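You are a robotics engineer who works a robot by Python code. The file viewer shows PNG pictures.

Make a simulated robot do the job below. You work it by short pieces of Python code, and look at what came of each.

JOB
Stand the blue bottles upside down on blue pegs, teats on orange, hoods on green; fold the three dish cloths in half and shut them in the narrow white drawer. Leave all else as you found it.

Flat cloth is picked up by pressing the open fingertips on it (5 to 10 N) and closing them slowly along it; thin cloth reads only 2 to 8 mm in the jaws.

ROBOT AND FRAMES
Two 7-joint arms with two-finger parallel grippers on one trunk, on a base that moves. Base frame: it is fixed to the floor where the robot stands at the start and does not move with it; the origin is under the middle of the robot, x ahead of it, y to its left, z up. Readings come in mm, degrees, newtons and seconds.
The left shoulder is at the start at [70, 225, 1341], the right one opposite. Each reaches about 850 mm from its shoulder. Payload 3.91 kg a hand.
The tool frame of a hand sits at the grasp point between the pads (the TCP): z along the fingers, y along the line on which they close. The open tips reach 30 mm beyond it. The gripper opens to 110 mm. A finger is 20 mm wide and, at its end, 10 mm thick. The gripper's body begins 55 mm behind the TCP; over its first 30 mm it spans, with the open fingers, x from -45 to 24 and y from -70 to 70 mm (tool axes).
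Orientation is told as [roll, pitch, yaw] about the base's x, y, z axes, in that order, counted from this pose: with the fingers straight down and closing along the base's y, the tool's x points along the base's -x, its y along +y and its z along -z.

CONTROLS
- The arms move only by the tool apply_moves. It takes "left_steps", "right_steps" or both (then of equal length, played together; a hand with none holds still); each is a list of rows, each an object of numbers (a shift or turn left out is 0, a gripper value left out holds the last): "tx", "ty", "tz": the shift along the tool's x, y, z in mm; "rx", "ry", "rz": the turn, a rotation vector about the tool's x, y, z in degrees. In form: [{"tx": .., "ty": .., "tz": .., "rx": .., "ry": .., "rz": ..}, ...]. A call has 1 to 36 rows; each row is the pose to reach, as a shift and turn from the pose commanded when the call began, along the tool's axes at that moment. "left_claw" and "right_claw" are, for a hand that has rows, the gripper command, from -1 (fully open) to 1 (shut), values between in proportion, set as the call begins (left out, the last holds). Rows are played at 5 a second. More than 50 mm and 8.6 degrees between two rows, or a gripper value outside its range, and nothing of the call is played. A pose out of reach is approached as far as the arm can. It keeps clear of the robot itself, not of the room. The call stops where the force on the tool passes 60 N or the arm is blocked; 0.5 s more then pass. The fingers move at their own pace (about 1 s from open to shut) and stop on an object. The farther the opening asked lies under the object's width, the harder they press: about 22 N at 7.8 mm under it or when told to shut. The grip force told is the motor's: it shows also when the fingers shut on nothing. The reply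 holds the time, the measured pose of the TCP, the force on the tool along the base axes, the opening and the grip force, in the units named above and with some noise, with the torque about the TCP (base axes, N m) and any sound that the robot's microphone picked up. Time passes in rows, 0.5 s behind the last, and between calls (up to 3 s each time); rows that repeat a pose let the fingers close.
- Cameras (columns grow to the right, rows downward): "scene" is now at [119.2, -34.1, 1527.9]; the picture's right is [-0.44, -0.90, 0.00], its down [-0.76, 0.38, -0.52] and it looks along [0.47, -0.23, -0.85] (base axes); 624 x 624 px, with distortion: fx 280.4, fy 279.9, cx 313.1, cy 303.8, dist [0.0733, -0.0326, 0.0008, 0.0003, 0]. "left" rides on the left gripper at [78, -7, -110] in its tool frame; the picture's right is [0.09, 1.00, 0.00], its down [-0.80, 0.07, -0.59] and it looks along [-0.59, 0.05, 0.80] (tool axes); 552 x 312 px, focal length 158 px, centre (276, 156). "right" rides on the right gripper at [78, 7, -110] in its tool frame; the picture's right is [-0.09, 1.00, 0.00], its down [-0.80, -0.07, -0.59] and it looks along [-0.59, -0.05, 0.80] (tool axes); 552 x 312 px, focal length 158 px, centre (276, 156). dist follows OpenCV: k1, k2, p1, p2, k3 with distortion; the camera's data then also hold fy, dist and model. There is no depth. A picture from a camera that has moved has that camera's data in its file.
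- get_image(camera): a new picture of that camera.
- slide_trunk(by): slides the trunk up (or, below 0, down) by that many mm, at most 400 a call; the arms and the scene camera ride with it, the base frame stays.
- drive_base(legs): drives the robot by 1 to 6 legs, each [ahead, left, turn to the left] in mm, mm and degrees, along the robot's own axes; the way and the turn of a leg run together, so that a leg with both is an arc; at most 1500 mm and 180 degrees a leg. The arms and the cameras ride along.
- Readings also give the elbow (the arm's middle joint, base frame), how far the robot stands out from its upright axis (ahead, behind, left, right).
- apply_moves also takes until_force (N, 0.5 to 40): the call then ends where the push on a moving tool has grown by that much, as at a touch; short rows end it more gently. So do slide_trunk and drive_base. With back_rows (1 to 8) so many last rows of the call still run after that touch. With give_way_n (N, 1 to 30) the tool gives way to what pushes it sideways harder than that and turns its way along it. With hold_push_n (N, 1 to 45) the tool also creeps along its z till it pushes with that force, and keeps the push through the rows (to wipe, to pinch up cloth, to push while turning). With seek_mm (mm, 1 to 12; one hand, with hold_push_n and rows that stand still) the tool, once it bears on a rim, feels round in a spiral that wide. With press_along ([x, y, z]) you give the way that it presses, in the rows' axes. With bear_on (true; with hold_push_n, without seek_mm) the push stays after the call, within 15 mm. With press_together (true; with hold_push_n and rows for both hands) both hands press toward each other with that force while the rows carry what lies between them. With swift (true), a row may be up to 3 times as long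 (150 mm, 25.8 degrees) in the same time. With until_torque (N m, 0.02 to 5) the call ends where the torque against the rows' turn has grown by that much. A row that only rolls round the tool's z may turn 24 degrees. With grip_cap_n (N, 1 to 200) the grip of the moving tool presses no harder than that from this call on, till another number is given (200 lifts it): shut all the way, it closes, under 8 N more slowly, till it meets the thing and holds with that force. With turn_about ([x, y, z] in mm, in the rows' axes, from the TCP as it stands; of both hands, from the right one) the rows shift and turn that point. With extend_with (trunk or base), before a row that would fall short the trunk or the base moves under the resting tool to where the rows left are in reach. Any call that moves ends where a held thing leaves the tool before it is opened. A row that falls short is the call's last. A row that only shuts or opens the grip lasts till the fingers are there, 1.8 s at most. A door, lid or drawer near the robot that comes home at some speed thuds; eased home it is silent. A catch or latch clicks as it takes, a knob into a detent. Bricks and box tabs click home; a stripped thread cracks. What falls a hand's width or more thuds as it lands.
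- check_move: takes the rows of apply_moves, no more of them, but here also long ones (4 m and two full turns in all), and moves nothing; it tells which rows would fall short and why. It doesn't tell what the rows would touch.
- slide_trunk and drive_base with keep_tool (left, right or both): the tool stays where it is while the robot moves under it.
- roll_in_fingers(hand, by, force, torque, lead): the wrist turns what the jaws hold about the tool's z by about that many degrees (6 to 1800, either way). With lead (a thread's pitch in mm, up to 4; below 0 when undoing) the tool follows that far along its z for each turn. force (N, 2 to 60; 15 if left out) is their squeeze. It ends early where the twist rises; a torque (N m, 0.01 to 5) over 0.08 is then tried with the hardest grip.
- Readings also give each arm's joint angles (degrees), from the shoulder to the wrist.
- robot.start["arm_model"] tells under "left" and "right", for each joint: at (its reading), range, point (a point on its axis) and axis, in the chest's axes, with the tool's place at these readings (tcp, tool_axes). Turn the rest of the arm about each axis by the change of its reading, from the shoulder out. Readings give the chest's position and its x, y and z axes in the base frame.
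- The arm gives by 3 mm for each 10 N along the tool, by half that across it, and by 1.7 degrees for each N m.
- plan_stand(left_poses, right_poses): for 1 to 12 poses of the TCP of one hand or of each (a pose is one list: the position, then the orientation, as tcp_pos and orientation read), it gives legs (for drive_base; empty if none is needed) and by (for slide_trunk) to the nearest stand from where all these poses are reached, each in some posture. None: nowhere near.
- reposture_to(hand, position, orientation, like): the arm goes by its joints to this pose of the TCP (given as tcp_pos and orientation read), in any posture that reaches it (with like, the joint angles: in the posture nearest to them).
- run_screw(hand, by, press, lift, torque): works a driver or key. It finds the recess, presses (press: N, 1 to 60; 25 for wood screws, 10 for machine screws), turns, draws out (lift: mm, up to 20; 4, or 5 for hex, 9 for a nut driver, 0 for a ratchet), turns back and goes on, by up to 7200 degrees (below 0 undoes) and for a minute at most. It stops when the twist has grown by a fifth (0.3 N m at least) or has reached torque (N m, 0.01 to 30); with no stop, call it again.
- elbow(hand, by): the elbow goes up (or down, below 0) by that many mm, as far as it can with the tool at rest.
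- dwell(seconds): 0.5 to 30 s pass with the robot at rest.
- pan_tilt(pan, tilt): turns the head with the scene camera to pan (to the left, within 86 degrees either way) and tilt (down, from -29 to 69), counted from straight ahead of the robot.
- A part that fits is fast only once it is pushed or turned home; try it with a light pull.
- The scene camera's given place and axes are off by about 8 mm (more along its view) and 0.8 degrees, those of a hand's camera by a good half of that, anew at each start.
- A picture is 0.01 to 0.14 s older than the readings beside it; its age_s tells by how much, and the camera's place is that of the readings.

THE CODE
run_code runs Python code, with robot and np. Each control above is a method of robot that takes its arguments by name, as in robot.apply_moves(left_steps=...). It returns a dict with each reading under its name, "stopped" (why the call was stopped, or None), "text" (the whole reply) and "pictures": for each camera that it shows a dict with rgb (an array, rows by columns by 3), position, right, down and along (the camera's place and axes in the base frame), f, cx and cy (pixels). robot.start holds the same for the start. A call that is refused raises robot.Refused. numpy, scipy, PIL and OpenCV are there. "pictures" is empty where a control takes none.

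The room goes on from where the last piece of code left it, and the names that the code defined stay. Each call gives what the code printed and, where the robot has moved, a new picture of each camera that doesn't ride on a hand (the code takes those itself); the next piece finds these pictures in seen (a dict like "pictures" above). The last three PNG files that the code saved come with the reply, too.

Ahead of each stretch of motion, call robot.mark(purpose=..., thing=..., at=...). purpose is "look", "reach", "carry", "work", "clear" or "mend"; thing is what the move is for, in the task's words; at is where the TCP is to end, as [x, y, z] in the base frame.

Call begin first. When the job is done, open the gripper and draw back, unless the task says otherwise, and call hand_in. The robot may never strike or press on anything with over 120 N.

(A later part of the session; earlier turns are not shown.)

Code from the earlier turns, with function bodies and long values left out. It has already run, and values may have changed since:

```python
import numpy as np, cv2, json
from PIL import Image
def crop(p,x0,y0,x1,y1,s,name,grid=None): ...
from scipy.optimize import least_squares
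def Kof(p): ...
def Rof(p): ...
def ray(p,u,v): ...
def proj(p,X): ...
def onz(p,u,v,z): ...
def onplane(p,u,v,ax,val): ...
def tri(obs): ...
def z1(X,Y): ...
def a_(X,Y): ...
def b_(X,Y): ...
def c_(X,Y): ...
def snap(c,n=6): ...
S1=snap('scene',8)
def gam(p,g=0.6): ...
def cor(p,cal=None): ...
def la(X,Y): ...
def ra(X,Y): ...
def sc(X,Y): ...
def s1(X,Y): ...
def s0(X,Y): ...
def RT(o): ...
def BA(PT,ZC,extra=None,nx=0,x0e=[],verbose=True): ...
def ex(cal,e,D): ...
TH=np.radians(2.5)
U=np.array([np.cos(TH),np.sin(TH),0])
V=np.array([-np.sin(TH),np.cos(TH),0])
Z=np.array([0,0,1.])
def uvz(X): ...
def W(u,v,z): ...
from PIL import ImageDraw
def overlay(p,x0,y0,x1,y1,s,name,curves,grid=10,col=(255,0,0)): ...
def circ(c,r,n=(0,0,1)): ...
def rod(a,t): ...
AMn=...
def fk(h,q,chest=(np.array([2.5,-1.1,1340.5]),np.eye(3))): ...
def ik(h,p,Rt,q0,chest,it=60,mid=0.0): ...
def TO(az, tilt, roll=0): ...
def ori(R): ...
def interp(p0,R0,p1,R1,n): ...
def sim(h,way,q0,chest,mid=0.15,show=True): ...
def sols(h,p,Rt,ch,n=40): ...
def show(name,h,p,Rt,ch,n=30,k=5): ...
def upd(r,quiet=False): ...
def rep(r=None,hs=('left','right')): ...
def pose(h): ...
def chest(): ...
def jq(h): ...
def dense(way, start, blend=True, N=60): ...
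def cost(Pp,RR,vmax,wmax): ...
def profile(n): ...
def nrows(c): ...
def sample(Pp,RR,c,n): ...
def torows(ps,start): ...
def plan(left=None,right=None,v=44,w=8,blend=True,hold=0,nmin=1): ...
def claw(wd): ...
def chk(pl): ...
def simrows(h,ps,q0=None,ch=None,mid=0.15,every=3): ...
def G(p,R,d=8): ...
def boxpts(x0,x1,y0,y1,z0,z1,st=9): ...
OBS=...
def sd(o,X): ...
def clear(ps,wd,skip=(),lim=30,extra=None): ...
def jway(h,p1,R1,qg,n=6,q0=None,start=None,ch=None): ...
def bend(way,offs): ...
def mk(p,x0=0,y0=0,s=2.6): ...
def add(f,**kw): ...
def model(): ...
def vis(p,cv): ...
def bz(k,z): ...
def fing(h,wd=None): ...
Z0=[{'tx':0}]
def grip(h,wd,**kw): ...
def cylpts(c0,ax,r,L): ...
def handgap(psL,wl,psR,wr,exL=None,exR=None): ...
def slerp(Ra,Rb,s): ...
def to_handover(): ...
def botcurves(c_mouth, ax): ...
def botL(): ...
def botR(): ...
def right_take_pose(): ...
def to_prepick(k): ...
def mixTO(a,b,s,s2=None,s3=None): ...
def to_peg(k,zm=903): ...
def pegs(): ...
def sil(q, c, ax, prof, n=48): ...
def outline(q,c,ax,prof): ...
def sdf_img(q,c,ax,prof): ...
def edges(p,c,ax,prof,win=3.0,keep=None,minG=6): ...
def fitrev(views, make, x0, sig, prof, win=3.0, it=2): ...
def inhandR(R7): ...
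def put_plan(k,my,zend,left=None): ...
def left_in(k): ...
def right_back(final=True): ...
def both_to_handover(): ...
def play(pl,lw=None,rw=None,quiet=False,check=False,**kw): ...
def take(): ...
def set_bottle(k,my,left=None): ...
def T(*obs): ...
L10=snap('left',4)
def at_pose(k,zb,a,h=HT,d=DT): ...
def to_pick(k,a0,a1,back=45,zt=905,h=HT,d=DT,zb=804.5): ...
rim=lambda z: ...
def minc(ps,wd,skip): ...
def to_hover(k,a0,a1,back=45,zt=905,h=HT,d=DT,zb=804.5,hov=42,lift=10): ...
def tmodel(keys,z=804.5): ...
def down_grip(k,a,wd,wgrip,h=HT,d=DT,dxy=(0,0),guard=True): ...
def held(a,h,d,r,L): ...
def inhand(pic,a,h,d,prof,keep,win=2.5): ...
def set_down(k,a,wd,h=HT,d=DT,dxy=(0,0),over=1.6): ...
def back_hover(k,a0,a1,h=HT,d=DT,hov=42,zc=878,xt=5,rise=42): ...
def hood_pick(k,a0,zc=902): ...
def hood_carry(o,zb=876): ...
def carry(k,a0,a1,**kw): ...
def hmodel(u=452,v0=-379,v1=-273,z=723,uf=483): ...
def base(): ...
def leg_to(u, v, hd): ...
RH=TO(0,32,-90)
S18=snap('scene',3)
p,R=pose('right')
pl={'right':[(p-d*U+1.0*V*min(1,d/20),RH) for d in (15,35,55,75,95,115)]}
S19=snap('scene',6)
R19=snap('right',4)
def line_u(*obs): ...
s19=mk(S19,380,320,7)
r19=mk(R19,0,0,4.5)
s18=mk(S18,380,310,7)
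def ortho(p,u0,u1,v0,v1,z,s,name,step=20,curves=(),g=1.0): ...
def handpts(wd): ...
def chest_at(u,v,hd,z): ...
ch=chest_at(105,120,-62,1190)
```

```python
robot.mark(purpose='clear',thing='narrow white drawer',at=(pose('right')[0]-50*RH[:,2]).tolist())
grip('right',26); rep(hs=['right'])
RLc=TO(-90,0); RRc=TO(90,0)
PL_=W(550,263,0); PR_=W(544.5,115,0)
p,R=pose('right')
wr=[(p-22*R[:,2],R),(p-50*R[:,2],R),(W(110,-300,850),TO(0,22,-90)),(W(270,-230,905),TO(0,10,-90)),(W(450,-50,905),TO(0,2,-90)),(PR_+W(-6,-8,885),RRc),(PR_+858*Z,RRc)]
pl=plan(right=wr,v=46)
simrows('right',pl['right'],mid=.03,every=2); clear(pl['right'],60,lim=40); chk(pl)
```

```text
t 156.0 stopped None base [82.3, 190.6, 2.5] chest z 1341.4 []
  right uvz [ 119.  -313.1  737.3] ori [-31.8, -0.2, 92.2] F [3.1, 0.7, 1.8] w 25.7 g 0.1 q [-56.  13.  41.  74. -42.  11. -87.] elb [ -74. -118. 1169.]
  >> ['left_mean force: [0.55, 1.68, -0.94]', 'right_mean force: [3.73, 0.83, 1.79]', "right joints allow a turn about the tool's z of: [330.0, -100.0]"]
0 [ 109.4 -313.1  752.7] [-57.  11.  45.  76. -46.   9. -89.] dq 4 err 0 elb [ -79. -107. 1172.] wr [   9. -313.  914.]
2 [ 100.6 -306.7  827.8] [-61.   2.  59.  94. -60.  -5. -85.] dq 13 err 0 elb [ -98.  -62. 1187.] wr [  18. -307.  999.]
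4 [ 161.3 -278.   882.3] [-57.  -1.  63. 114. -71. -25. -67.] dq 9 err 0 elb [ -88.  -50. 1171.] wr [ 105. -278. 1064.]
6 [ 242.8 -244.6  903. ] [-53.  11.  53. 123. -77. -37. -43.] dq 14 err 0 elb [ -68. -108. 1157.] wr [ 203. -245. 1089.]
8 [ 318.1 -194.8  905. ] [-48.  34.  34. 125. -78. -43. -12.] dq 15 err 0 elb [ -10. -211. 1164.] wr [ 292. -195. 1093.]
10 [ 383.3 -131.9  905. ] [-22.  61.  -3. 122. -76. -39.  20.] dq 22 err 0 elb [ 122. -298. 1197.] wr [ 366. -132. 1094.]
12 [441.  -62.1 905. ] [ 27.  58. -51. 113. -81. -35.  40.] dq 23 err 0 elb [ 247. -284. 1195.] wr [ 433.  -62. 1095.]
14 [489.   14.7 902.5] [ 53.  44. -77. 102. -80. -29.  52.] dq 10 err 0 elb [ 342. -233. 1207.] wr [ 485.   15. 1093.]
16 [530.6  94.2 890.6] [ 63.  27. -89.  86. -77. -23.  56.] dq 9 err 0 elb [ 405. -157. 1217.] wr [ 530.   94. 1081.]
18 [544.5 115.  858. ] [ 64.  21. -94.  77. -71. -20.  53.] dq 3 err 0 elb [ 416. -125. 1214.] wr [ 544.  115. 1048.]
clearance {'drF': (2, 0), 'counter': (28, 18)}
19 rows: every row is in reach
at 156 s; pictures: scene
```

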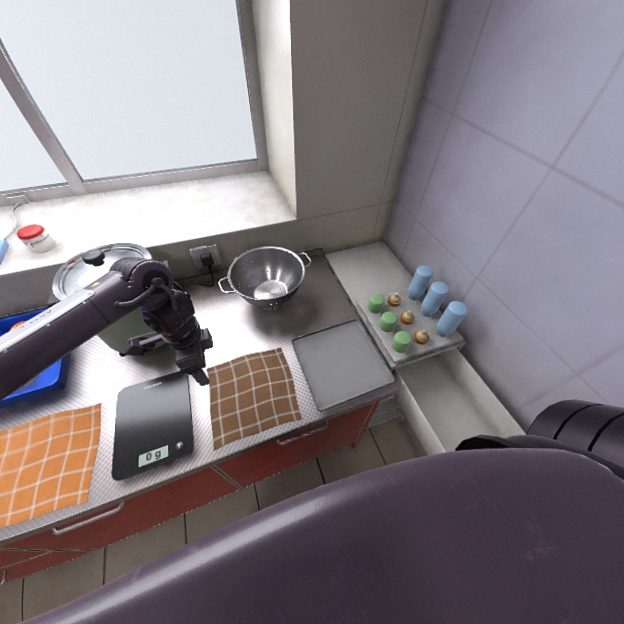

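```python
b=(p-50*R[:,2],R); up=(W(105,-310,835),TO(0,26,-90))
q0=ik('right',*up,ik('right',*b,jq('right'),chest())[0],chest())[0]; print(q0)
for qg in ([7,-2,-18,85,-10,-92,-60],[7,-2,-18,85,-30,-92,-42]):
    w,q1=jway('right',PR_+870*Z,RRc,qg,n=6,q0=q0,start=up); print(q1,[ (np.round(uvz(a)).tolist(),round(float(np.degrees(np.arccos(-r[2,2]))))) for a,r in w])
    w=bend(w,[(0,0,35),(0,0,55),(0,0,60),(0,0,55),(0,0,35),(0,0,0)])
    wr=[(p-22*R[:,2],R),b,up]+w
    pl=plan(right=wr,v=46)
    simrows('right',pl['right'],mid=.03,every=2); clear(pl['right'],26,lim=60); chk(pl)
```

```text
[-64.    3.7  56.9  95.7 -57.   -3.1 -81.5]
[  6.1  -3.1 -18.6  88.7 -10.7 -95.5 -60.5] [([184.0, -246.0, 760.0], 22), ([276.0, -170.0, 719.0], 19), ([368.0, -90.0, 716.0], 15), ([448.0, -12.0, 745.0], 12), ([508.0, 58.0, 799.0], 7), ([544.0, 115.0, 870.0], 0)]
0 [ 109.7 -313.1  752.2] [-57.  11.  45.  76. -46.   9. -89.] dq 4 err 0 elb [ -79. -107. 1172.] wr [  10. -313.  914.]
2 [  99.3 -311.5  825. ] [-61.   3.  59.  92. -59.  -2. -86.] dq 11 err 0 elb [ -97.  -67. 1187.] wr [  10. -312.  993.]
4 [ 158.5 -267.8  806.7] [-53.  -2.  57.  99. -61. -19. -80.] dq 7 err 0 elb [ -73.  -41. 1150.] wr [  84. -275.  981.]
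6 [ 223.2 -214.1  783. ] [-46.  -5.  48. 103. -57. -32. -76.] dq 6 err 0 elb [ -49.  -26. 1124.] wr [ 158. -229.  961.]
8 [ 289.9 -158.5  774.5] [-41.  -4.  37. 105. -51. -43. -69.] dq 6 err 0 elb [ -26.  -28. 1105.] wr [ 235. -181.  955.]
10 [ 355.8 -100.9  775.3] [-34.  -0.  24. 105. -46. -54. -61.] dq 6 err 0 elb [   6.  -42. 1083.] wr [ 312. -129.  958.]
12 [418.7 -41.9 787.7] [-24.   2.  13. 103. -44. -65. -53.] dq 6 err 0 elb [  56.  -49. 1059.] wr [387. -71. 973.]
14 [476.2  18.7 813.6] [-12.  -0.   4.  98. -44. -78. -47.] dq 6 err 0 elb [ 118.  -37. 1044.] wr [ 457.   -7. 1001.]
16 [524.9  82.1 848.8] [  1.  -3.  -7.  91. -39. -90. -43.] dq 6 err 0 elb [ 183.  -17. 1042.] wr [ 519.   71. 1038.]
18 [544.5 115.  870. ] [  7.  -5. -13.  87. -34. -96. -43.] dq 2 err 0 elb [ 216.   -6. 1048.] wr [ 545.  115. 1060.]
clearance {'wall': (42, 1), 'drF': (-11, 5), 'drL': (-3, 6), 'counter': (-30, 13), 'tray': (-33, 13), 'trayrimR': (48, 10), 'trayrimF': (-5, 12), 'trayrimL': (-4, 15)}
19 rows: every row is in reach
[  7.1  -4.8 -13.4  87.  -31.5 -95.8 -44.7] [([179.0, -236.0, 761.0], 22), ([267.0, -153.0, 721.0], 20), ([355.0, -70.0, 718.0], 18), ([435.0, 5.0, 746.0], 15), ([498.0, 68.0, 799.0], 9), ([544.0, 115.0, 870.0], 0)]
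0 [ 109.8 -313.1  752.1] [-57.  11.  45.  76. -46.   9. -89.] dq 4 err 0 elb [ -79. -107. 1172.] wr [  10. -313.  914.]
2 [  99.2 -311.6  824.6] [-61.   3.  59.  91. -59.  -2. -86.] dq 11 err 0 elb [ -97.  -67. 1187.] wr [  10. -312.  992.]
4 [ 153.2 -263.4  808.5] [-53.  -2.  57.  99. -63. -18. -78.] dq 7 err 0 elb [ -75.  -44. 1153.] wr [  79. -276.  983.]
6 [ 212.6 -204.2  785.5] [-47.  -4.  49. 103. -61. -30. -71.] dq 6 err 0 elb [ -53.  -31. 1129.] wr [ 149. -230.  963.]
8 [ 275.6 -145.   776.4] [-42.  -2.  38. 105. -58. -40. -61.] dq 6 err 0 elb [ -31.  -36. 1108.] wr [ 224. -183.  955.]
10 [339.1 -85.4 777.3] [-35.   1.  25. 105. -57. -51. -50.] dq 6 err 0 elb [   3.  -51. 1084.] wr [ 300. -131.  958.]
12 [401.6 -26.1 788.3] [-23.   3.  15. 101. -59. -62. -39.] dq 6 err 0 elb [  58.  -56. 1059.] wr [376. -73. 971.]
14 [461.7  31.8 813.2] [-10.  -2.   8.  96. -63. -76. -32.] dq 8 err 0 elb [ 126.  -30. 1043.] wr [450.  -8. 999.]
16 [518.3  88.  848.1] [  2.  -6.  -2.  89. -55. -90. -32.] dq 7 err 0 elb [ 190.   -6. 1044.] wr [ 516.   70. 1037.]
18 [544.5 115.  870. ] [  9.  -6. -10.  85. -47. -96. -33.] dq 3 err 0 elb [ 223.   -1. 1050.] wr [ 545.  115. 1060.]
clearance {'wall': (42, 1), 'drF': (-12, 5), 'drL': (-2, 5), 'counter': (-30, 13), 'tray': (-26, 13), 'trayrimF': (-4, 14), 'trayrimL': (-4, 14)}
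19 rows: every row is in reach
at 156 s; pictures: scene
```

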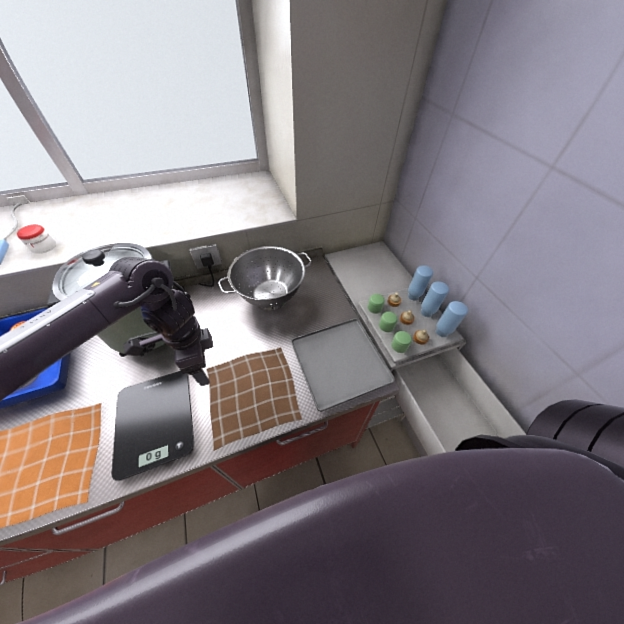

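```python
w,q1=jway('right',PR_+865*Z,RRc,[7,-2,-18,85,-10,-92,-60],n=6,q0=q0,start=up)
w=[(np.array([a[0],a[1],z]),r) for (a,r),z in zip(w,[858,866,874,882,884,865])]
wr=[(p-22*R[:,2],R),b,up]+w
pl=plan(right=wr,v=46)
simrows('right',pl['right'],mid=.03,every=2); clear(pl['right'],26,lim=60); chk(pl)
```

```text
0 [ 109.5 -313.1  752.6] [-57.  11.  45.  76. -46.   9. -89.] dq 4 err 0 elb [ -79. -107. 1172.] wr [   9. -313.  914.]
2 [ 101.1 -311.1  827.5] [-61.   2.  59.  93. -59.  -3. -85.] dq 12 err 0 elb [ -98.  -66. 1187.] wr [  14. -311.  996.]
4 [ 165.6 -261.4  855.3] [-56.  -4.  61. 109. -67. -20. -71.] dq 7 err 0 elb [ -84.  -35. 1164.] wr [  92. -270. 1030.]
6 [ 234.8 -204.1  862.9] [-52.  -3.  52. 119. -69. -33. -57.] dq 7 err 0 elb [ -69.  -35. 1145.] wr [ 171. -221. 1041.]
8 [ 303.5 -146.   868.4] [-46.   4.  38. 123. -69. -45. -39.] dq 9 err 0 elb [ -45.  -72. 1123.] wr [ 251. -170. 1049.]
10 [370.6 -86.2 874.4] [-33.  19.  20. 121. -75. -53. -13.] dq 14 err 0 elb [  19. -138. 1096.] wr [ 330. -116. 1058.]
12 [435.3 -23.8 881.3] [ -7.  38. -12. 113. -79. -49.  20.] dq 19 err 0 elb [ 149. -218. 1102.] wr [ 407.  -54. 1067.]
14 [495.7  43.  883.9] [ 30.  38. -50.  99. -81. -41.  40.] dq 18 err 0 elb [ 291. -211. 1135.] wr [ 482.   21. 1072.]
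16 [538.2 104.2 870.1] [ 51.  24. -73.  80. -80. -34.  47.] dq 9 err 0 elb [ 380. -142. 1168.] wr [ 536.  100. 1060.]
17 [544.5 115.  865. ] [ 54.  21. -78.  76. -79. -31.  48.] dq 5 err 0 elb [ 394. -126. 1178.] wr [ 544.  115. 1055.]
clearance {'wall': (42, 1), 'drF': (16, 0), 'drL': (50, 5), 'counter': (35, 17), 'tray': (44, 12), 'trayrimF': (37, 12), 'trayrimL': (40, 14)}
18 rows: every row is in reach
at 156 s; pictures: scene
```

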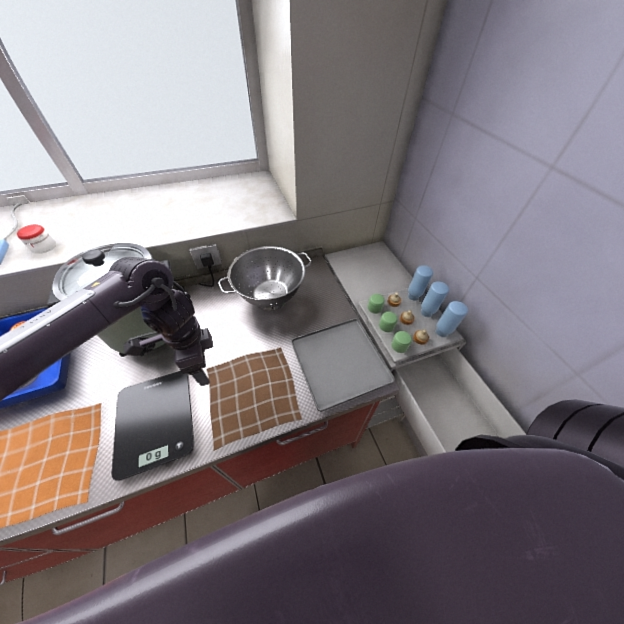

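```python
def posik(h,p,qref,ch,w=(1,3,1.5,1,6,3,6)):
    w=np.array(w,float); f=lambda q:np.concatenate([fk(h,q,ch)[0]-p,(q-qref)*w*.05])
    q=least_squares(f,qref,bounds=(AMn[h]['rng'][:,0]+1,AMn[h]['rng'][:,1]-1)).x; return q
qa=q0; qb=ik('right',PR_+865*Z,RRc,[7,-2,-18,85,-10,-92,-60],chest())[0]
w2=[]
for i,(a,r_) in enumerate(w[:-1]):
    s=(i+1)/6; qr=qa+(qb-qa)*s; qr[4]=qa[4]+(qb[4]-qa[4])*min(1,s*1.5); qr[1]+=4*np.sin(np.pi*s)
    q=posik('right',a,qr,chest()); Rr=fk('right',q,chest())[1]; w2.append((a,Rr)); print(np.round(q),np.round(ori(Rr)))
wr=[(p-22*R[:,2],R),b,up]+w2+[w[-1]]
pl=plan(right=wr,v=46)
simrows('right',pl['right'],mid=.03,every=2); clear(pl['right'],26,lim=60); chk(pl)
```

```text
[-65.  -4.  48. 117. -47. -20. -78.] [-24.   5.  94.]
[-64.   4.  30. 127. -34. -33. -74.] [-24.   5.  99.]
[-51.   4.  14. 128. -23. -49. -71.] [-26.  -0.  92.]
[-33.   2.  -0. 122. -11. -65. -67.] [-23.  -8.  84.]
[-14.  -0.  -9. 110. -11. -81. -64.] [-14.  -8.  87.]
0 [ 109.6 -313.1  752.3] [-57.  11.  45.  76. -46.   9. -89.] dq 4 err 0 elb [ -79. -107. 1172.] wr [   9. -313.  914.]
2 [ 100.5 -311.2  825.7] [-61.   2.  59.  92. -59.  -3. -86.] dq 12 err 0 elb [ -97.  -67. 1187.] wr [  13. -311.  994.]
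4 [ 162.9 -263.8  854.9] [-56.  -9.  61. 111. -61. -20. -84.] dq 8 err 0 elb [ -83.   -5. 1165.] wr [  84. -253. 1027.]
6 [ 230.6 -207.6  862.6] [-53. -15.  52. 122. -55. -32. -85.] dq 5 err 0 elb [ -68.   25. 1154.] wr [ 152. -197. 1035.]
8 [ 298.  -150.7  867.9] [-52. -13.  37. 127. -44. -42. -85.] dq 8 err 0 elb [ -63.   21. 1147.] wr [ 218. -145. 1040.]
10 [364.  -92.3 873.7] [-49.  -7.  19. 128. -26. -51. -80.] dq 10 err 0 elb [ -53.   -6. 1130.] wr [ 280.  -92. 1044.]
12 [427.7 -31.4 880.6] [-37.  -0.   4. 125. -13. -62. -72.] dq 7 err 0 elb [  -8.  -37. 1091.] wr [ 349.  -41. 1053.]
14 [487.7  33.4 883.7] [-20.   1.  -7. 115.  -8. -76. -67.] dq 9 err 0 elb [  73.  -40. 1053.] wr [ 429.   15. 1063.]
16 [530.9  91.6 876.8] [ -2.  -1. -16.  99.  -6. -90. -64.] dq 9 err 0 elb [ 167.  -28. 1041.] wr [ 510.   81. 1065.]
18 [544.5 115.  865. ] [  6.  -3. -20.  88.  -6. -95. -64.] dq 3 err 0 elb [ 209.  -16. 1046.] wr [ 544.  115. 1055.]
clearance {'wall': (42, 1), 'drF': (16, 0), 'drL': (49, 5), 'trayrimF': (34, 12), 'counter': (35, 18), 'tray': (41, 13), 'trayrimL': (37, 14)}
19 rows: every row is in reach
at 156 s; pictures: scene
```

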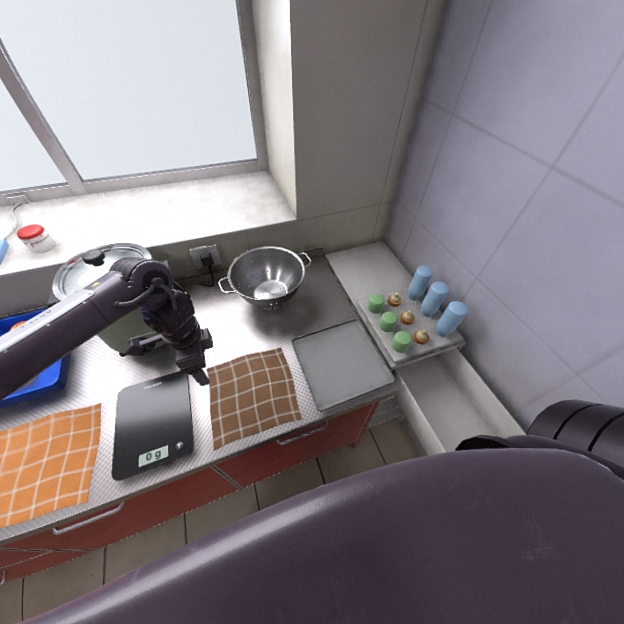

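```python
robot.mark(purpose='reach',thing='brown dish cloth',at=(PR_+831*Z).tolist())
play(pl)
qt=ik('left',PL_+865*Z,RLc,[9,-3,-18,85,-20,-94,-55],chest())[0]; print(qt)
ql=jq('left'); ps=[fk('left',ql+(qt-ql)*s,chest())[:2] for s in np.linspace(0,1,11)]
for a,r_ in ps: print(np.round(uvz(a)),np.round(ori(r_)))
clear(ps,80,lim=60); handgap(ps,80,[pose('right')]*11,26)
```

```text
t 160.6 stopped None base [82.3, 190.7, 2.5] chest z 1340.4 []
  left uvz [602.1 291.4 940.5] ori [0.0, 0.0, -87.5] F [0.4, 0.7, 0.7] w 79.9 g 0.0 q [ 68.  24. -82.  75. -84. -19.  49.] elb [ 423.  515. 1239.]
  right uvz [544.2 115.6 864.3] ori [0.0, 0.1, 92.4] F [1.8, -0.3, 0.3] w 25.7 g 0.1 q [  5.  -2. -22.  89.   3. -95. -70.] elb [ 205.  -19. 1044.]
  >> ["right joints allow a turn about the tool's z of: [60.0, -170.0]"]
[  6.9  -3.7 -16.7  87.  -19.1 -94.9 -54. ]
[601. 293. 942.] [  0.  -0. -87.]
[609. 237. 936.] [  7.  -6. -96.]
[616. 190. 937.] [  15.   -9. -102.]
[624. 155. 944.] [  22.  -10. -106.]
[633. 136. 952.] [  27.  -10. -107.]
[640. 132. 956.] [  29.   -9. -105.]
[643. 142. 952.] [  29.   -7. -102.]
[639. 165. 940.] [ 26.  -5. -98.]
[623. 195. 920.] [ 20.  -3. -94.]
[594. 229. 893.] [ 11.  -1. -90.]
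[550. 263. 865.] [ -0.   0. -87.]
clearance {'colander': (42, 6), 'counter': (35, 10)}
hand gap 1 at row 7
at 161 s; pictures: scene
```

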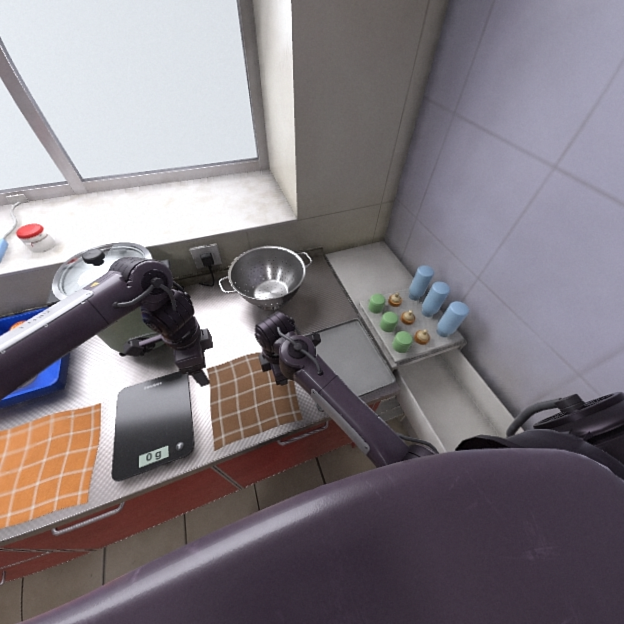

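```python
def fw(t,R): return rod(V,-np.radians(t))@R   # lean so that the fingers point forward (+u)
pl=plan([(W(565,266,880),fw(16,RLc))],v=35)
simrows('left',pl['left'],mid=.03); handgap(pl['left'],80,[pose('right')]*11,26); clear(pl['left'],80,lim=60)
robot.mark(purpose='reach',thing='brown dish cloth',at=(PL_+831*Z).tolist())
play(pl,lw=60,check=True,quiet=True); rep(hs=['left'])
upd(robot.elbow(hand='left',by=-190))
```

```text
0 [595.3 286.8 929.4] [ 70.  24. -88.  79. -78. -19.  52.] dq 6 err 0 elb [ 426.  521. 1244.] wr [ 586.  287. 1119.]
3 [565. 266. 880.] [ 65.  27. -96.  90. -62. -36.  56.] dq 4 err 0 elb [ 410.  534. 1219.] wr [ 513.  266. 1063.]
hand gap 46 at row 3
clearance {'counter': (37, 3)}
t 161.7 stopped None base [82.3, 190.7, 2.5] chest z 1339.6 []
  left uvz [564.8 266.2 879.9] ori [16.1, 0.1, -87.4] F [0.3, 1.6, 1.5] w 60.1 g 0.0 q [ 64.  28. -95.  90. -63. -37.  56.] elb [ 407.  535. 1219.]
  >> ["left joints allow a turn about the tool's z of: [260.0, -290.0]"]
t 163.9 stopped None base [82.3, 190.7, 2.5] chest z 1340.7 []
  left uvz [564.6 266.1 880.4] ori [15.9, 0.0, -87.4] F [-0.3, 0.7, 0.0] w 60.1 g 0.0 q [ 11.  11. -27.  93. -49. -80. -14.] elb [ 233.  463. 1054.]
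  right uvz [543.6 114.9 864.7] ori [0.0, 0.1, 92.4] F [1.7, -0.2, -0.3] w 25.7 g 0.0 q [  6.  -2. -22.  89.   3. -95. -70.] elb [ 206.  -19. 1044.]
  >> ['left hand out of reach, approached as far as the arm can: row 1']
at 164 s; pictures: scene
```

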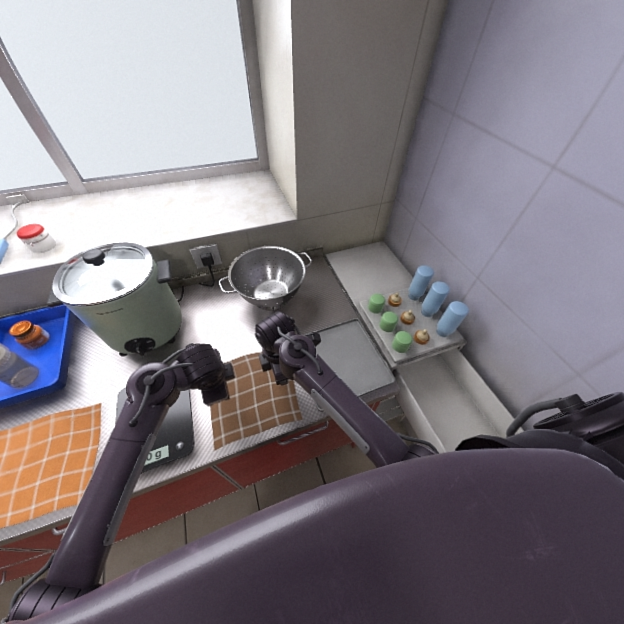

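```python
pl=plan([(PL_+850*Z,RLc),(PL_+836*Z,RLc)],[(PR_+836*Z,RRc)],v=18,w=6)
simrows('left',pl['left'],mid=.03,every=2); handgap(pl['left'],60,pl['right'],60)
robot.mark(purpose='reach',thing='brown dish cloth',at=(PL_+831*Z).tolist())
play(pl,lw=60,rw=60,check=True)
L20=snap('left',3);R20=snap('right',3)
crop(L20,130,40,420,220,4,'a.png',20);crop(R20,130,40,420,220,4,'b.png',20)
```

```text
0 [560.1 265.2 879.2] [ 10.   7. -23.  91. -51. -83. -16.] dq 4 err 0 elb [ 231.  445. 1050.] wr [ 517.  265. 1064.]
2 [550.5 263.1 858.4] [ 10.  -2. -13.  83. -52. -91. -24.] dq 5 err 0 elb [ 233.  398. 1049.] wr [ 541.  263. 1048.]
4 [550. 263. 836.] [ 12.  -2. -14.  77. -49. -89. -27.] dq 2 err 0 elb [ 240.  399. 1051.] wr [ 550.  263. 1026.]
hand gap 44 at row 2
t 165.4 stopped None base [82.3, 190.7, 2.5] chest z 1340.7 []
  left uvz [550.1 263.5 835.8] ori [0.2, 0.1, -87.5] F [-1.4, 0.8, -1.1] w 60.1 g 0.1 q [ 12.  -2. -14.  77. -55. -88. -21.] elb [ 243.  401. 1052.]
  right uvz [544.1 115.1 835.5] ori [0.1, 0.1, 92.4] F [2.4, 0.2, 0.0] w 59.7 g 0.1 q [  6.  -2. -22.  84.   3. -90. -70.] elb [ 206.  -18. 1045.]
  >> ["left joints allow a turn about the tool's z of: [250.0, -230.0]", "right joints allow a turn about the tool's z of: [120.0, -250.0]"]
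at 165 s; pictures: scene, a.png, b.png
```

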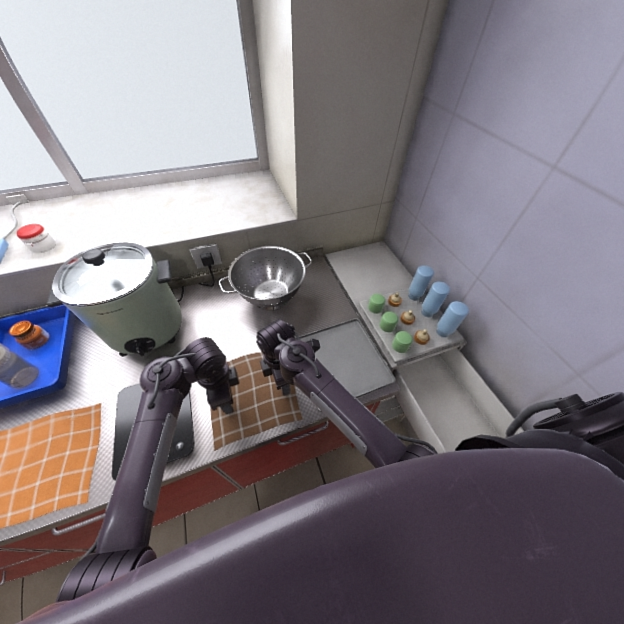

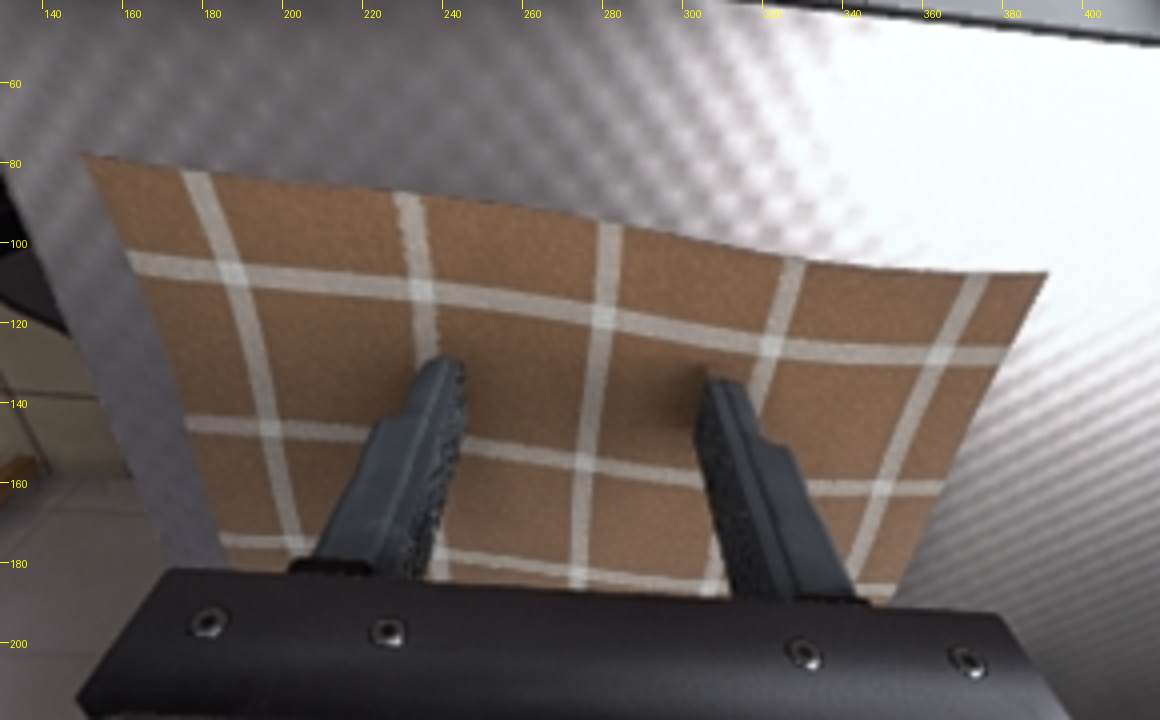

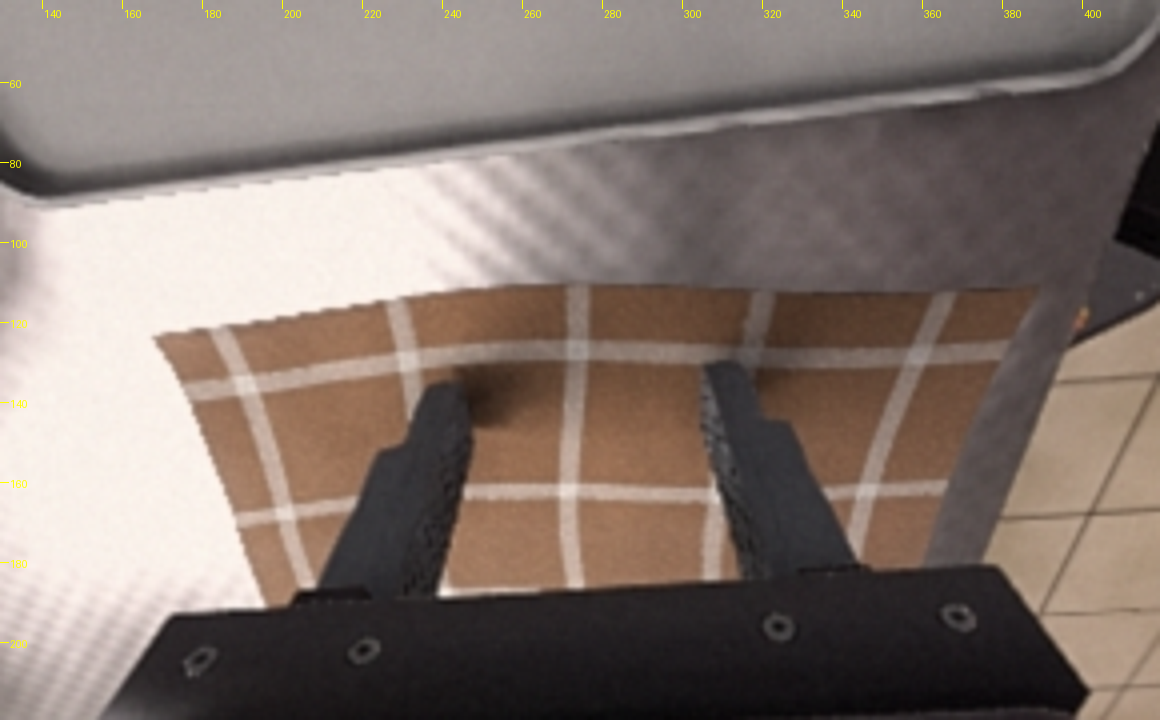

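```python
robot.mark(purpose='work',thing='brown dish cloth',at=(PL_+831*Z).tolist())
upd(robot.apply_moves(left_steps=Z0*5,right_steps=Z0*5,hold_push_n=7))
```

```text
t 166.5 stopped None base [82.3, 190.6, 2.5] chest z 1340.9 []
  left uvz [550.5 262.8 831.2] ori [0.1, 0.0, -87.5] F [-1.0, 0.8, 7.7] w 60.1 g 0.1 q [ 13.  -1. -15.  75. -54. -87. -21.] elb [ 246.  404. 1054.]
  right uvz [544.6 115.4 830.5] ori [0.0, 0.1, 92.4] F [-0.1, -1.4, 9.4] w 59.7 g 0.0 q [  6.  -2. -22.  83.   2. -89. -70.] elb [ 208.  -16. 1045.]
  >> ['left_mean force: [-0.67, 0.62, 4.62]', 'right_mean force: [1.3, -0.39, 3.74]', "left joints allow a turn about the tool's z of: [250.0, -220.0]", "right joints allow a turn about the tool's z of: [110.0, -250.0]"]
at 167 s; pictures: scene
```

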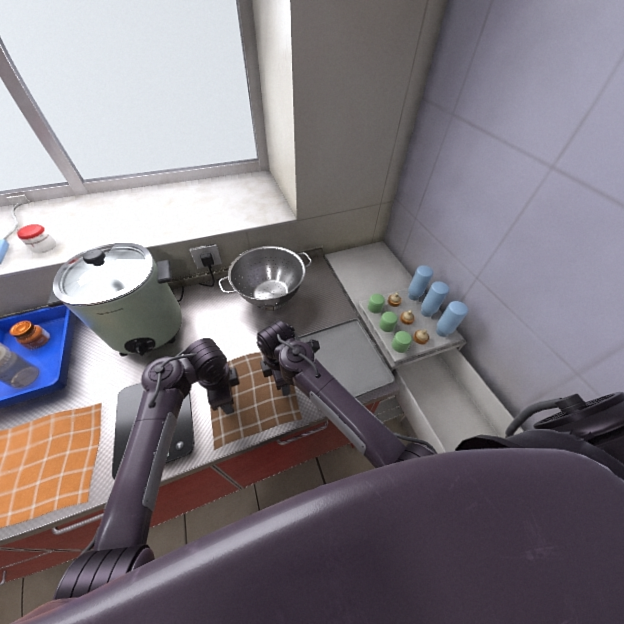

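```python
upd(robot.apply_moves(left_steps=Z0*8,right_steps=Z0*8,left_claw=1,right_claw=1,hold_push_n=7,grip_cap_n=20))
L21=snap('left',3);R21=snap('right',3);S21=snap('scene',3)
crop(L21,130,40,420,220,4,'a.png',20);crop(R21,130,40,420,220,4,'b.png',20);crop(S21,180,320,330,470,7,'c.png',20)
```

```text
t 173.1 stopped None base [82.3, 190.7, 2.5] chest z 1340.8 []
  left uvz [550.9 262.5 831.2] ori [0.4, -0.2, -87.5] F [-0.6, 0.3, 6.6] w 2.3 g 22.2 q [ 13.  -1. -15.  76. -54. -87. -21.] elb [ 246.  405. 1053.]
  right uvz [545.2 115.5 830.5] ori [-0.2, -0.2, 92.6] F [0.8, 0.8, 6.9] w 2.6 g 4.5 q [  6.  -2. -22.  83.   2. -89. -70.] elb [ 207.  -16. 1045.]
  >> ['left_mean force: [-0.59, 0.35, 7.02]', 'right_mean force: [0.67, 0.81, 6.81]', "left joints allow a turn about the tool's z of: [250.0, -220.0]", "right joints allow a turn about the tool's z of: [110.0, -250.0]"]
at 173 s; pictures: scene, a.png, b.png, c.png
```

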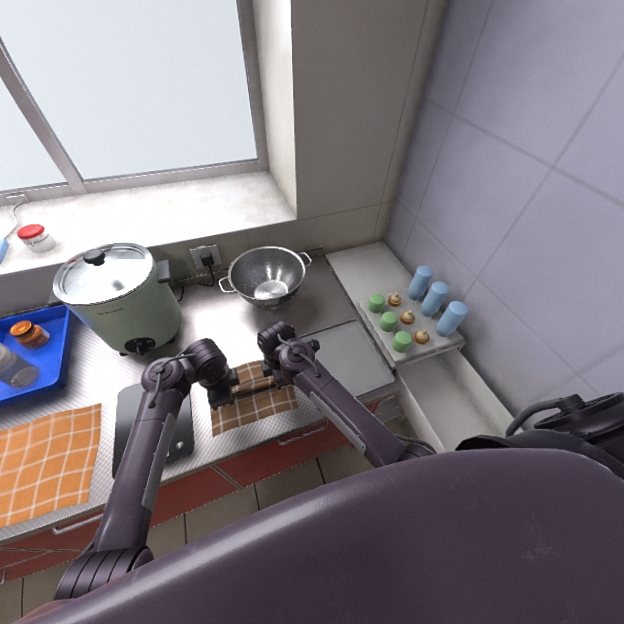

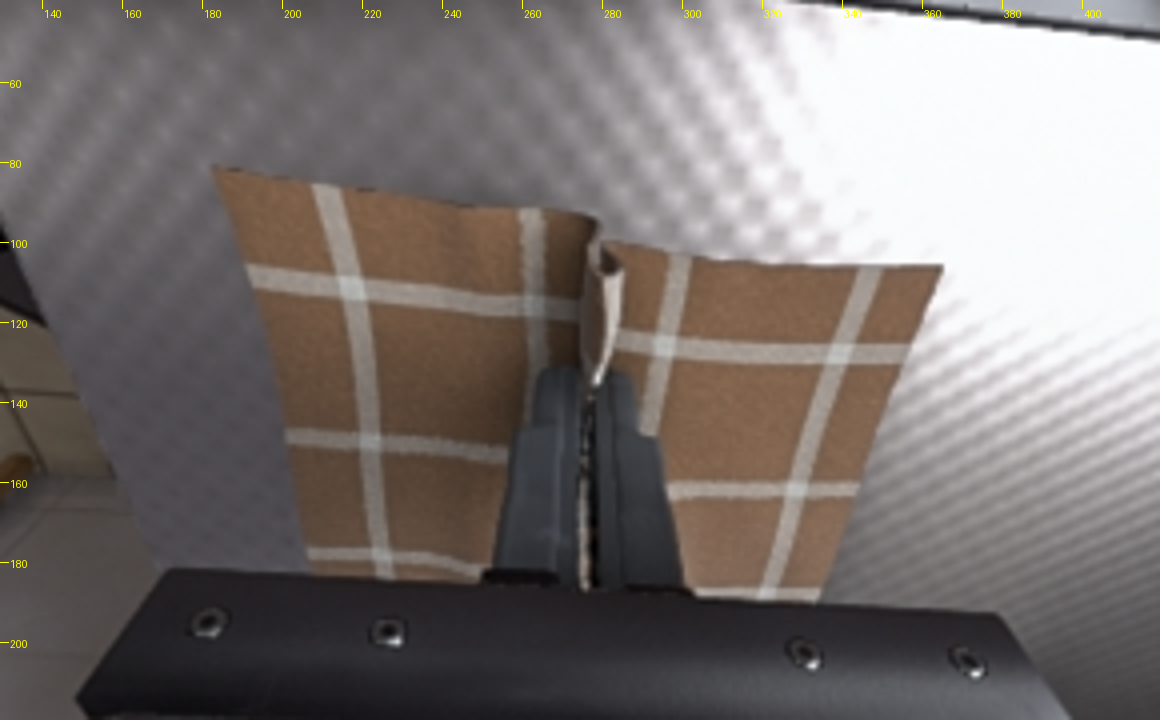

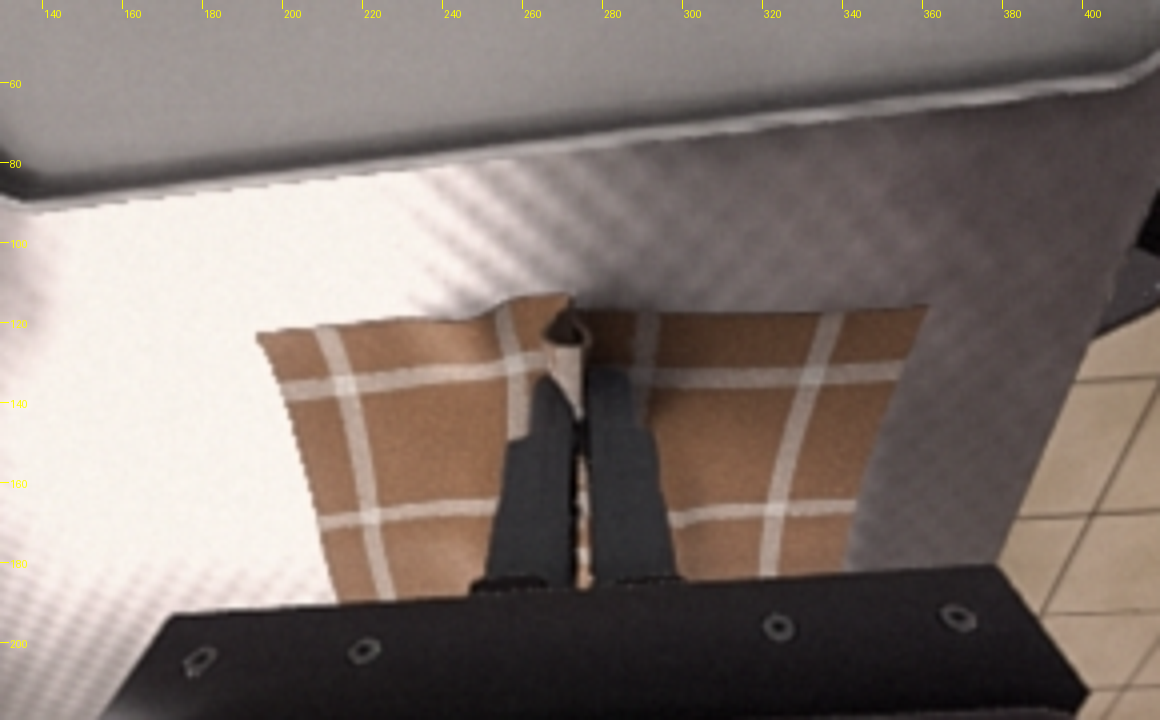

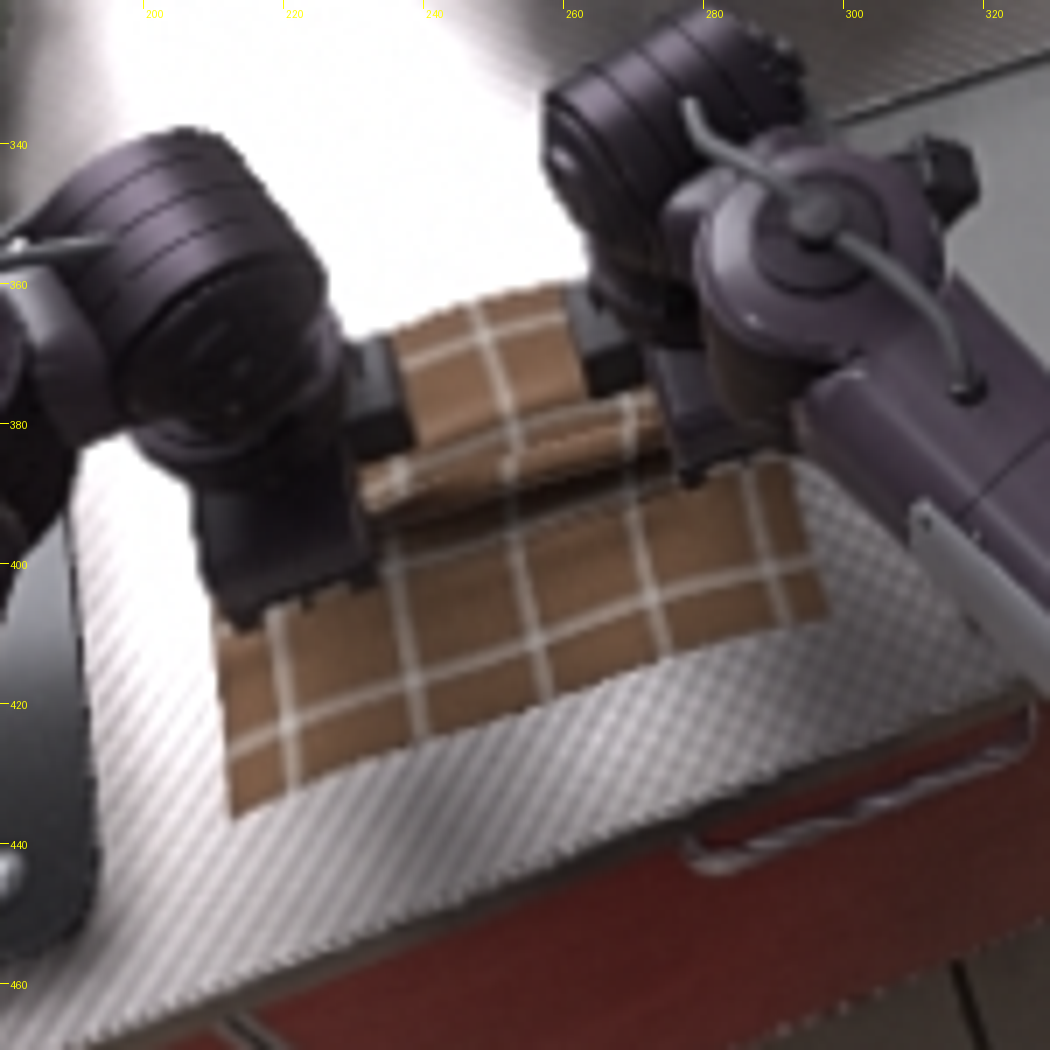

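```python
def tip(p,R): return (p-30*R[:,2],R)   # TCP pose for a fingertip position
def lift_way(P,R0_,z=938,t=16,du=12):
    return [tip(P+830*Z,R0_),tip(P+885*Z+du*.3*U,fw(t*.35,R0_)),tip(P+z*Z+du*U,fw(t,R0_))]
upd(robot.apply_moves(left_steps=Z0,right_steps=Z0,left_claw=1,right_claw=1,grip_cap_n=200))
pl=plan(lift_way(PL_,RLc),lift_way(PR_,RRc),v=20,w=5)
for h in pl: simrows(h,pl[h],mid=.03,every=3)
chk(pl)
```

```text
t 173.4 stopped None base [82.3, 190.7, 2.5] chest z 1340.8 []
  left uvz [550.9 262.5 831.2] ori [0.4, -0.2, -87.5] F [-0.6, 0.3, 6.7] w 2.3 g 22.4 q [ 13.  -1. -15.  76. -54. -87. -21.] elb [ 246.  405. 1053.]
  right uvz [545.2 115.5 830.5] ori [-0.2, -0.2, 92.6] F [0.6, 0.8, 6.9] w 2.6 g 4.5 q [  6.  -2. -22.  83.   2. -89. -70.] elb [ 207.  -16. 1045.]
  >> ['left_mean force: [-0.5, 0.31, 6.77]', 'right_mean force: [0.65, 0.8, 6.82]', "left joints allow a turn about the tool's z of: [250.0, -220.0]", "right joints allow a turn about the tool's z of: [110.0, -250.0]"]
0 [550.5 262.7 838.7] [ 13.  -2. -14.  77. -54. -89. -22.] dq 2 err 0 elb [ 244.  400. 1053.] wr [ 550.  263. 1029.]
3 [550.3 263.  891.5] [  8.  -7. -10.  89. -49. -98. -31.] dq 5 err 0 elb [ 222.  377. 1049.] wr [ 540.  263. 1081.]
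6 [552.3 263.  948. ] [  5.  -4. -14. 102. -41. -98. -35.] dq 5 err 0 elb [ 203.  390. 1044.] wr [ 512.  263. 1134.]
8 [553.7 263.  966.8] [  4.  -1. -17. 107. -36. -97. -37.] dq 2 err 0 elb [ 201.  404. 1043.] wr [ 501.  263. 1149.]
0 [544.9 115.3 838.1] [  6.  -2. -21.  84.   2. -90. -70.] dq 1 err 0 elb [ 208.  -15. 1045.] wr [ 544.  115. 1028.]
3 [544.7 115.  891.1] [  5.  -1. -23.  94.   2. -96. -69.] dq 4 err 0 elb [ 204.  -24. 1044.] wr [ 534.  115. 1081.]
6 [546.8 115.  947.9] [  4.   5. -28. 106.   4. -97. -66.] dq 4 err 0 elb [ 199.  -50. 1044.] wr [ 507.  115. 1134.]
8 [548.2 115.  966.8] [  5.   7. -30. 110.   5. -96. -65.] dq 1 err 0 elb [ 201.  -63. 1045.] wr [ 496.  115. 1149.]
9 rows: every row is in reach
at 173 s; pictures: scene
```

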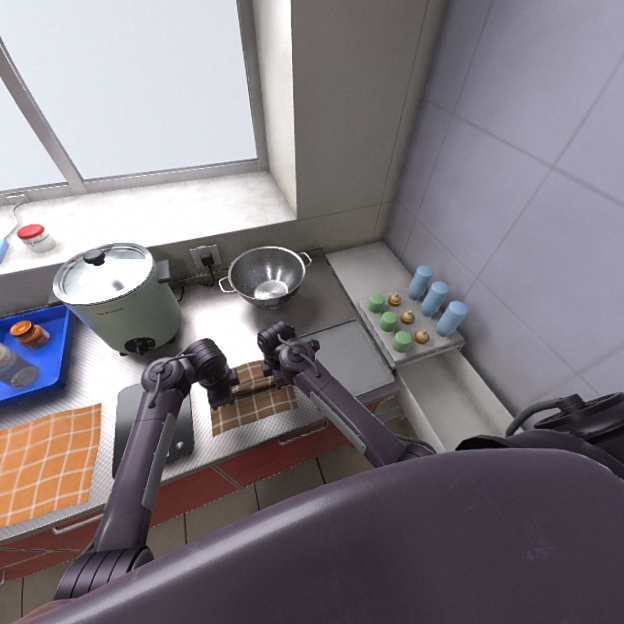

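```python
PL_=W(550.6,262.2,0); PR_=W(545,115.8,0)
pl=plan(lift_way(PL_,RLc),lift_way(PR_,RRc),v=20,w=5)
robot.mark(purpose='work',thing='brown dish cloth',at=pl['right'][-1][0].tolist())
play(pl)
L22=snap('left',3);R22=snap('right',3);S22=snap('scene',3)
crop(L22,130,20,420,220,4,'a.png',20);crop(R22,130,20,420,220,4,'b.png',20);crop(S22,150,300,350,480,6,'c.png',20)
```

```text
t 175.6 stopped None base [82.3, 190.7, 2.5] chest z 1340.3 []
  left uvz [554.6 261.5 962.9] ori [15.5, 0.3, -87.8] F [-1.0, 1.1, -0.8] w 2.3 g 22.2 q [   5.   -6.  -11.  104.  -57. -100.  -23.] elb [ 207.  377. 1046.]
  right uvz [548.5 115.3 962.8] ori [-15.7, 0.2, 92.4] F [1.7, 0.6, 0.0] w 2.6 g 4.5 q [  4.   7. -30. 110.   3. -96. -62.] elb [ 199.  -64. 1044.]
  >> ["left joints allow a turn about the tool's z of: [20.0, 0.0]", "right joints allow a turn about the tool's z of: [40.0, -150.0]"]
at 176 s; pictures: scene, a.png, b.png, c.png
```

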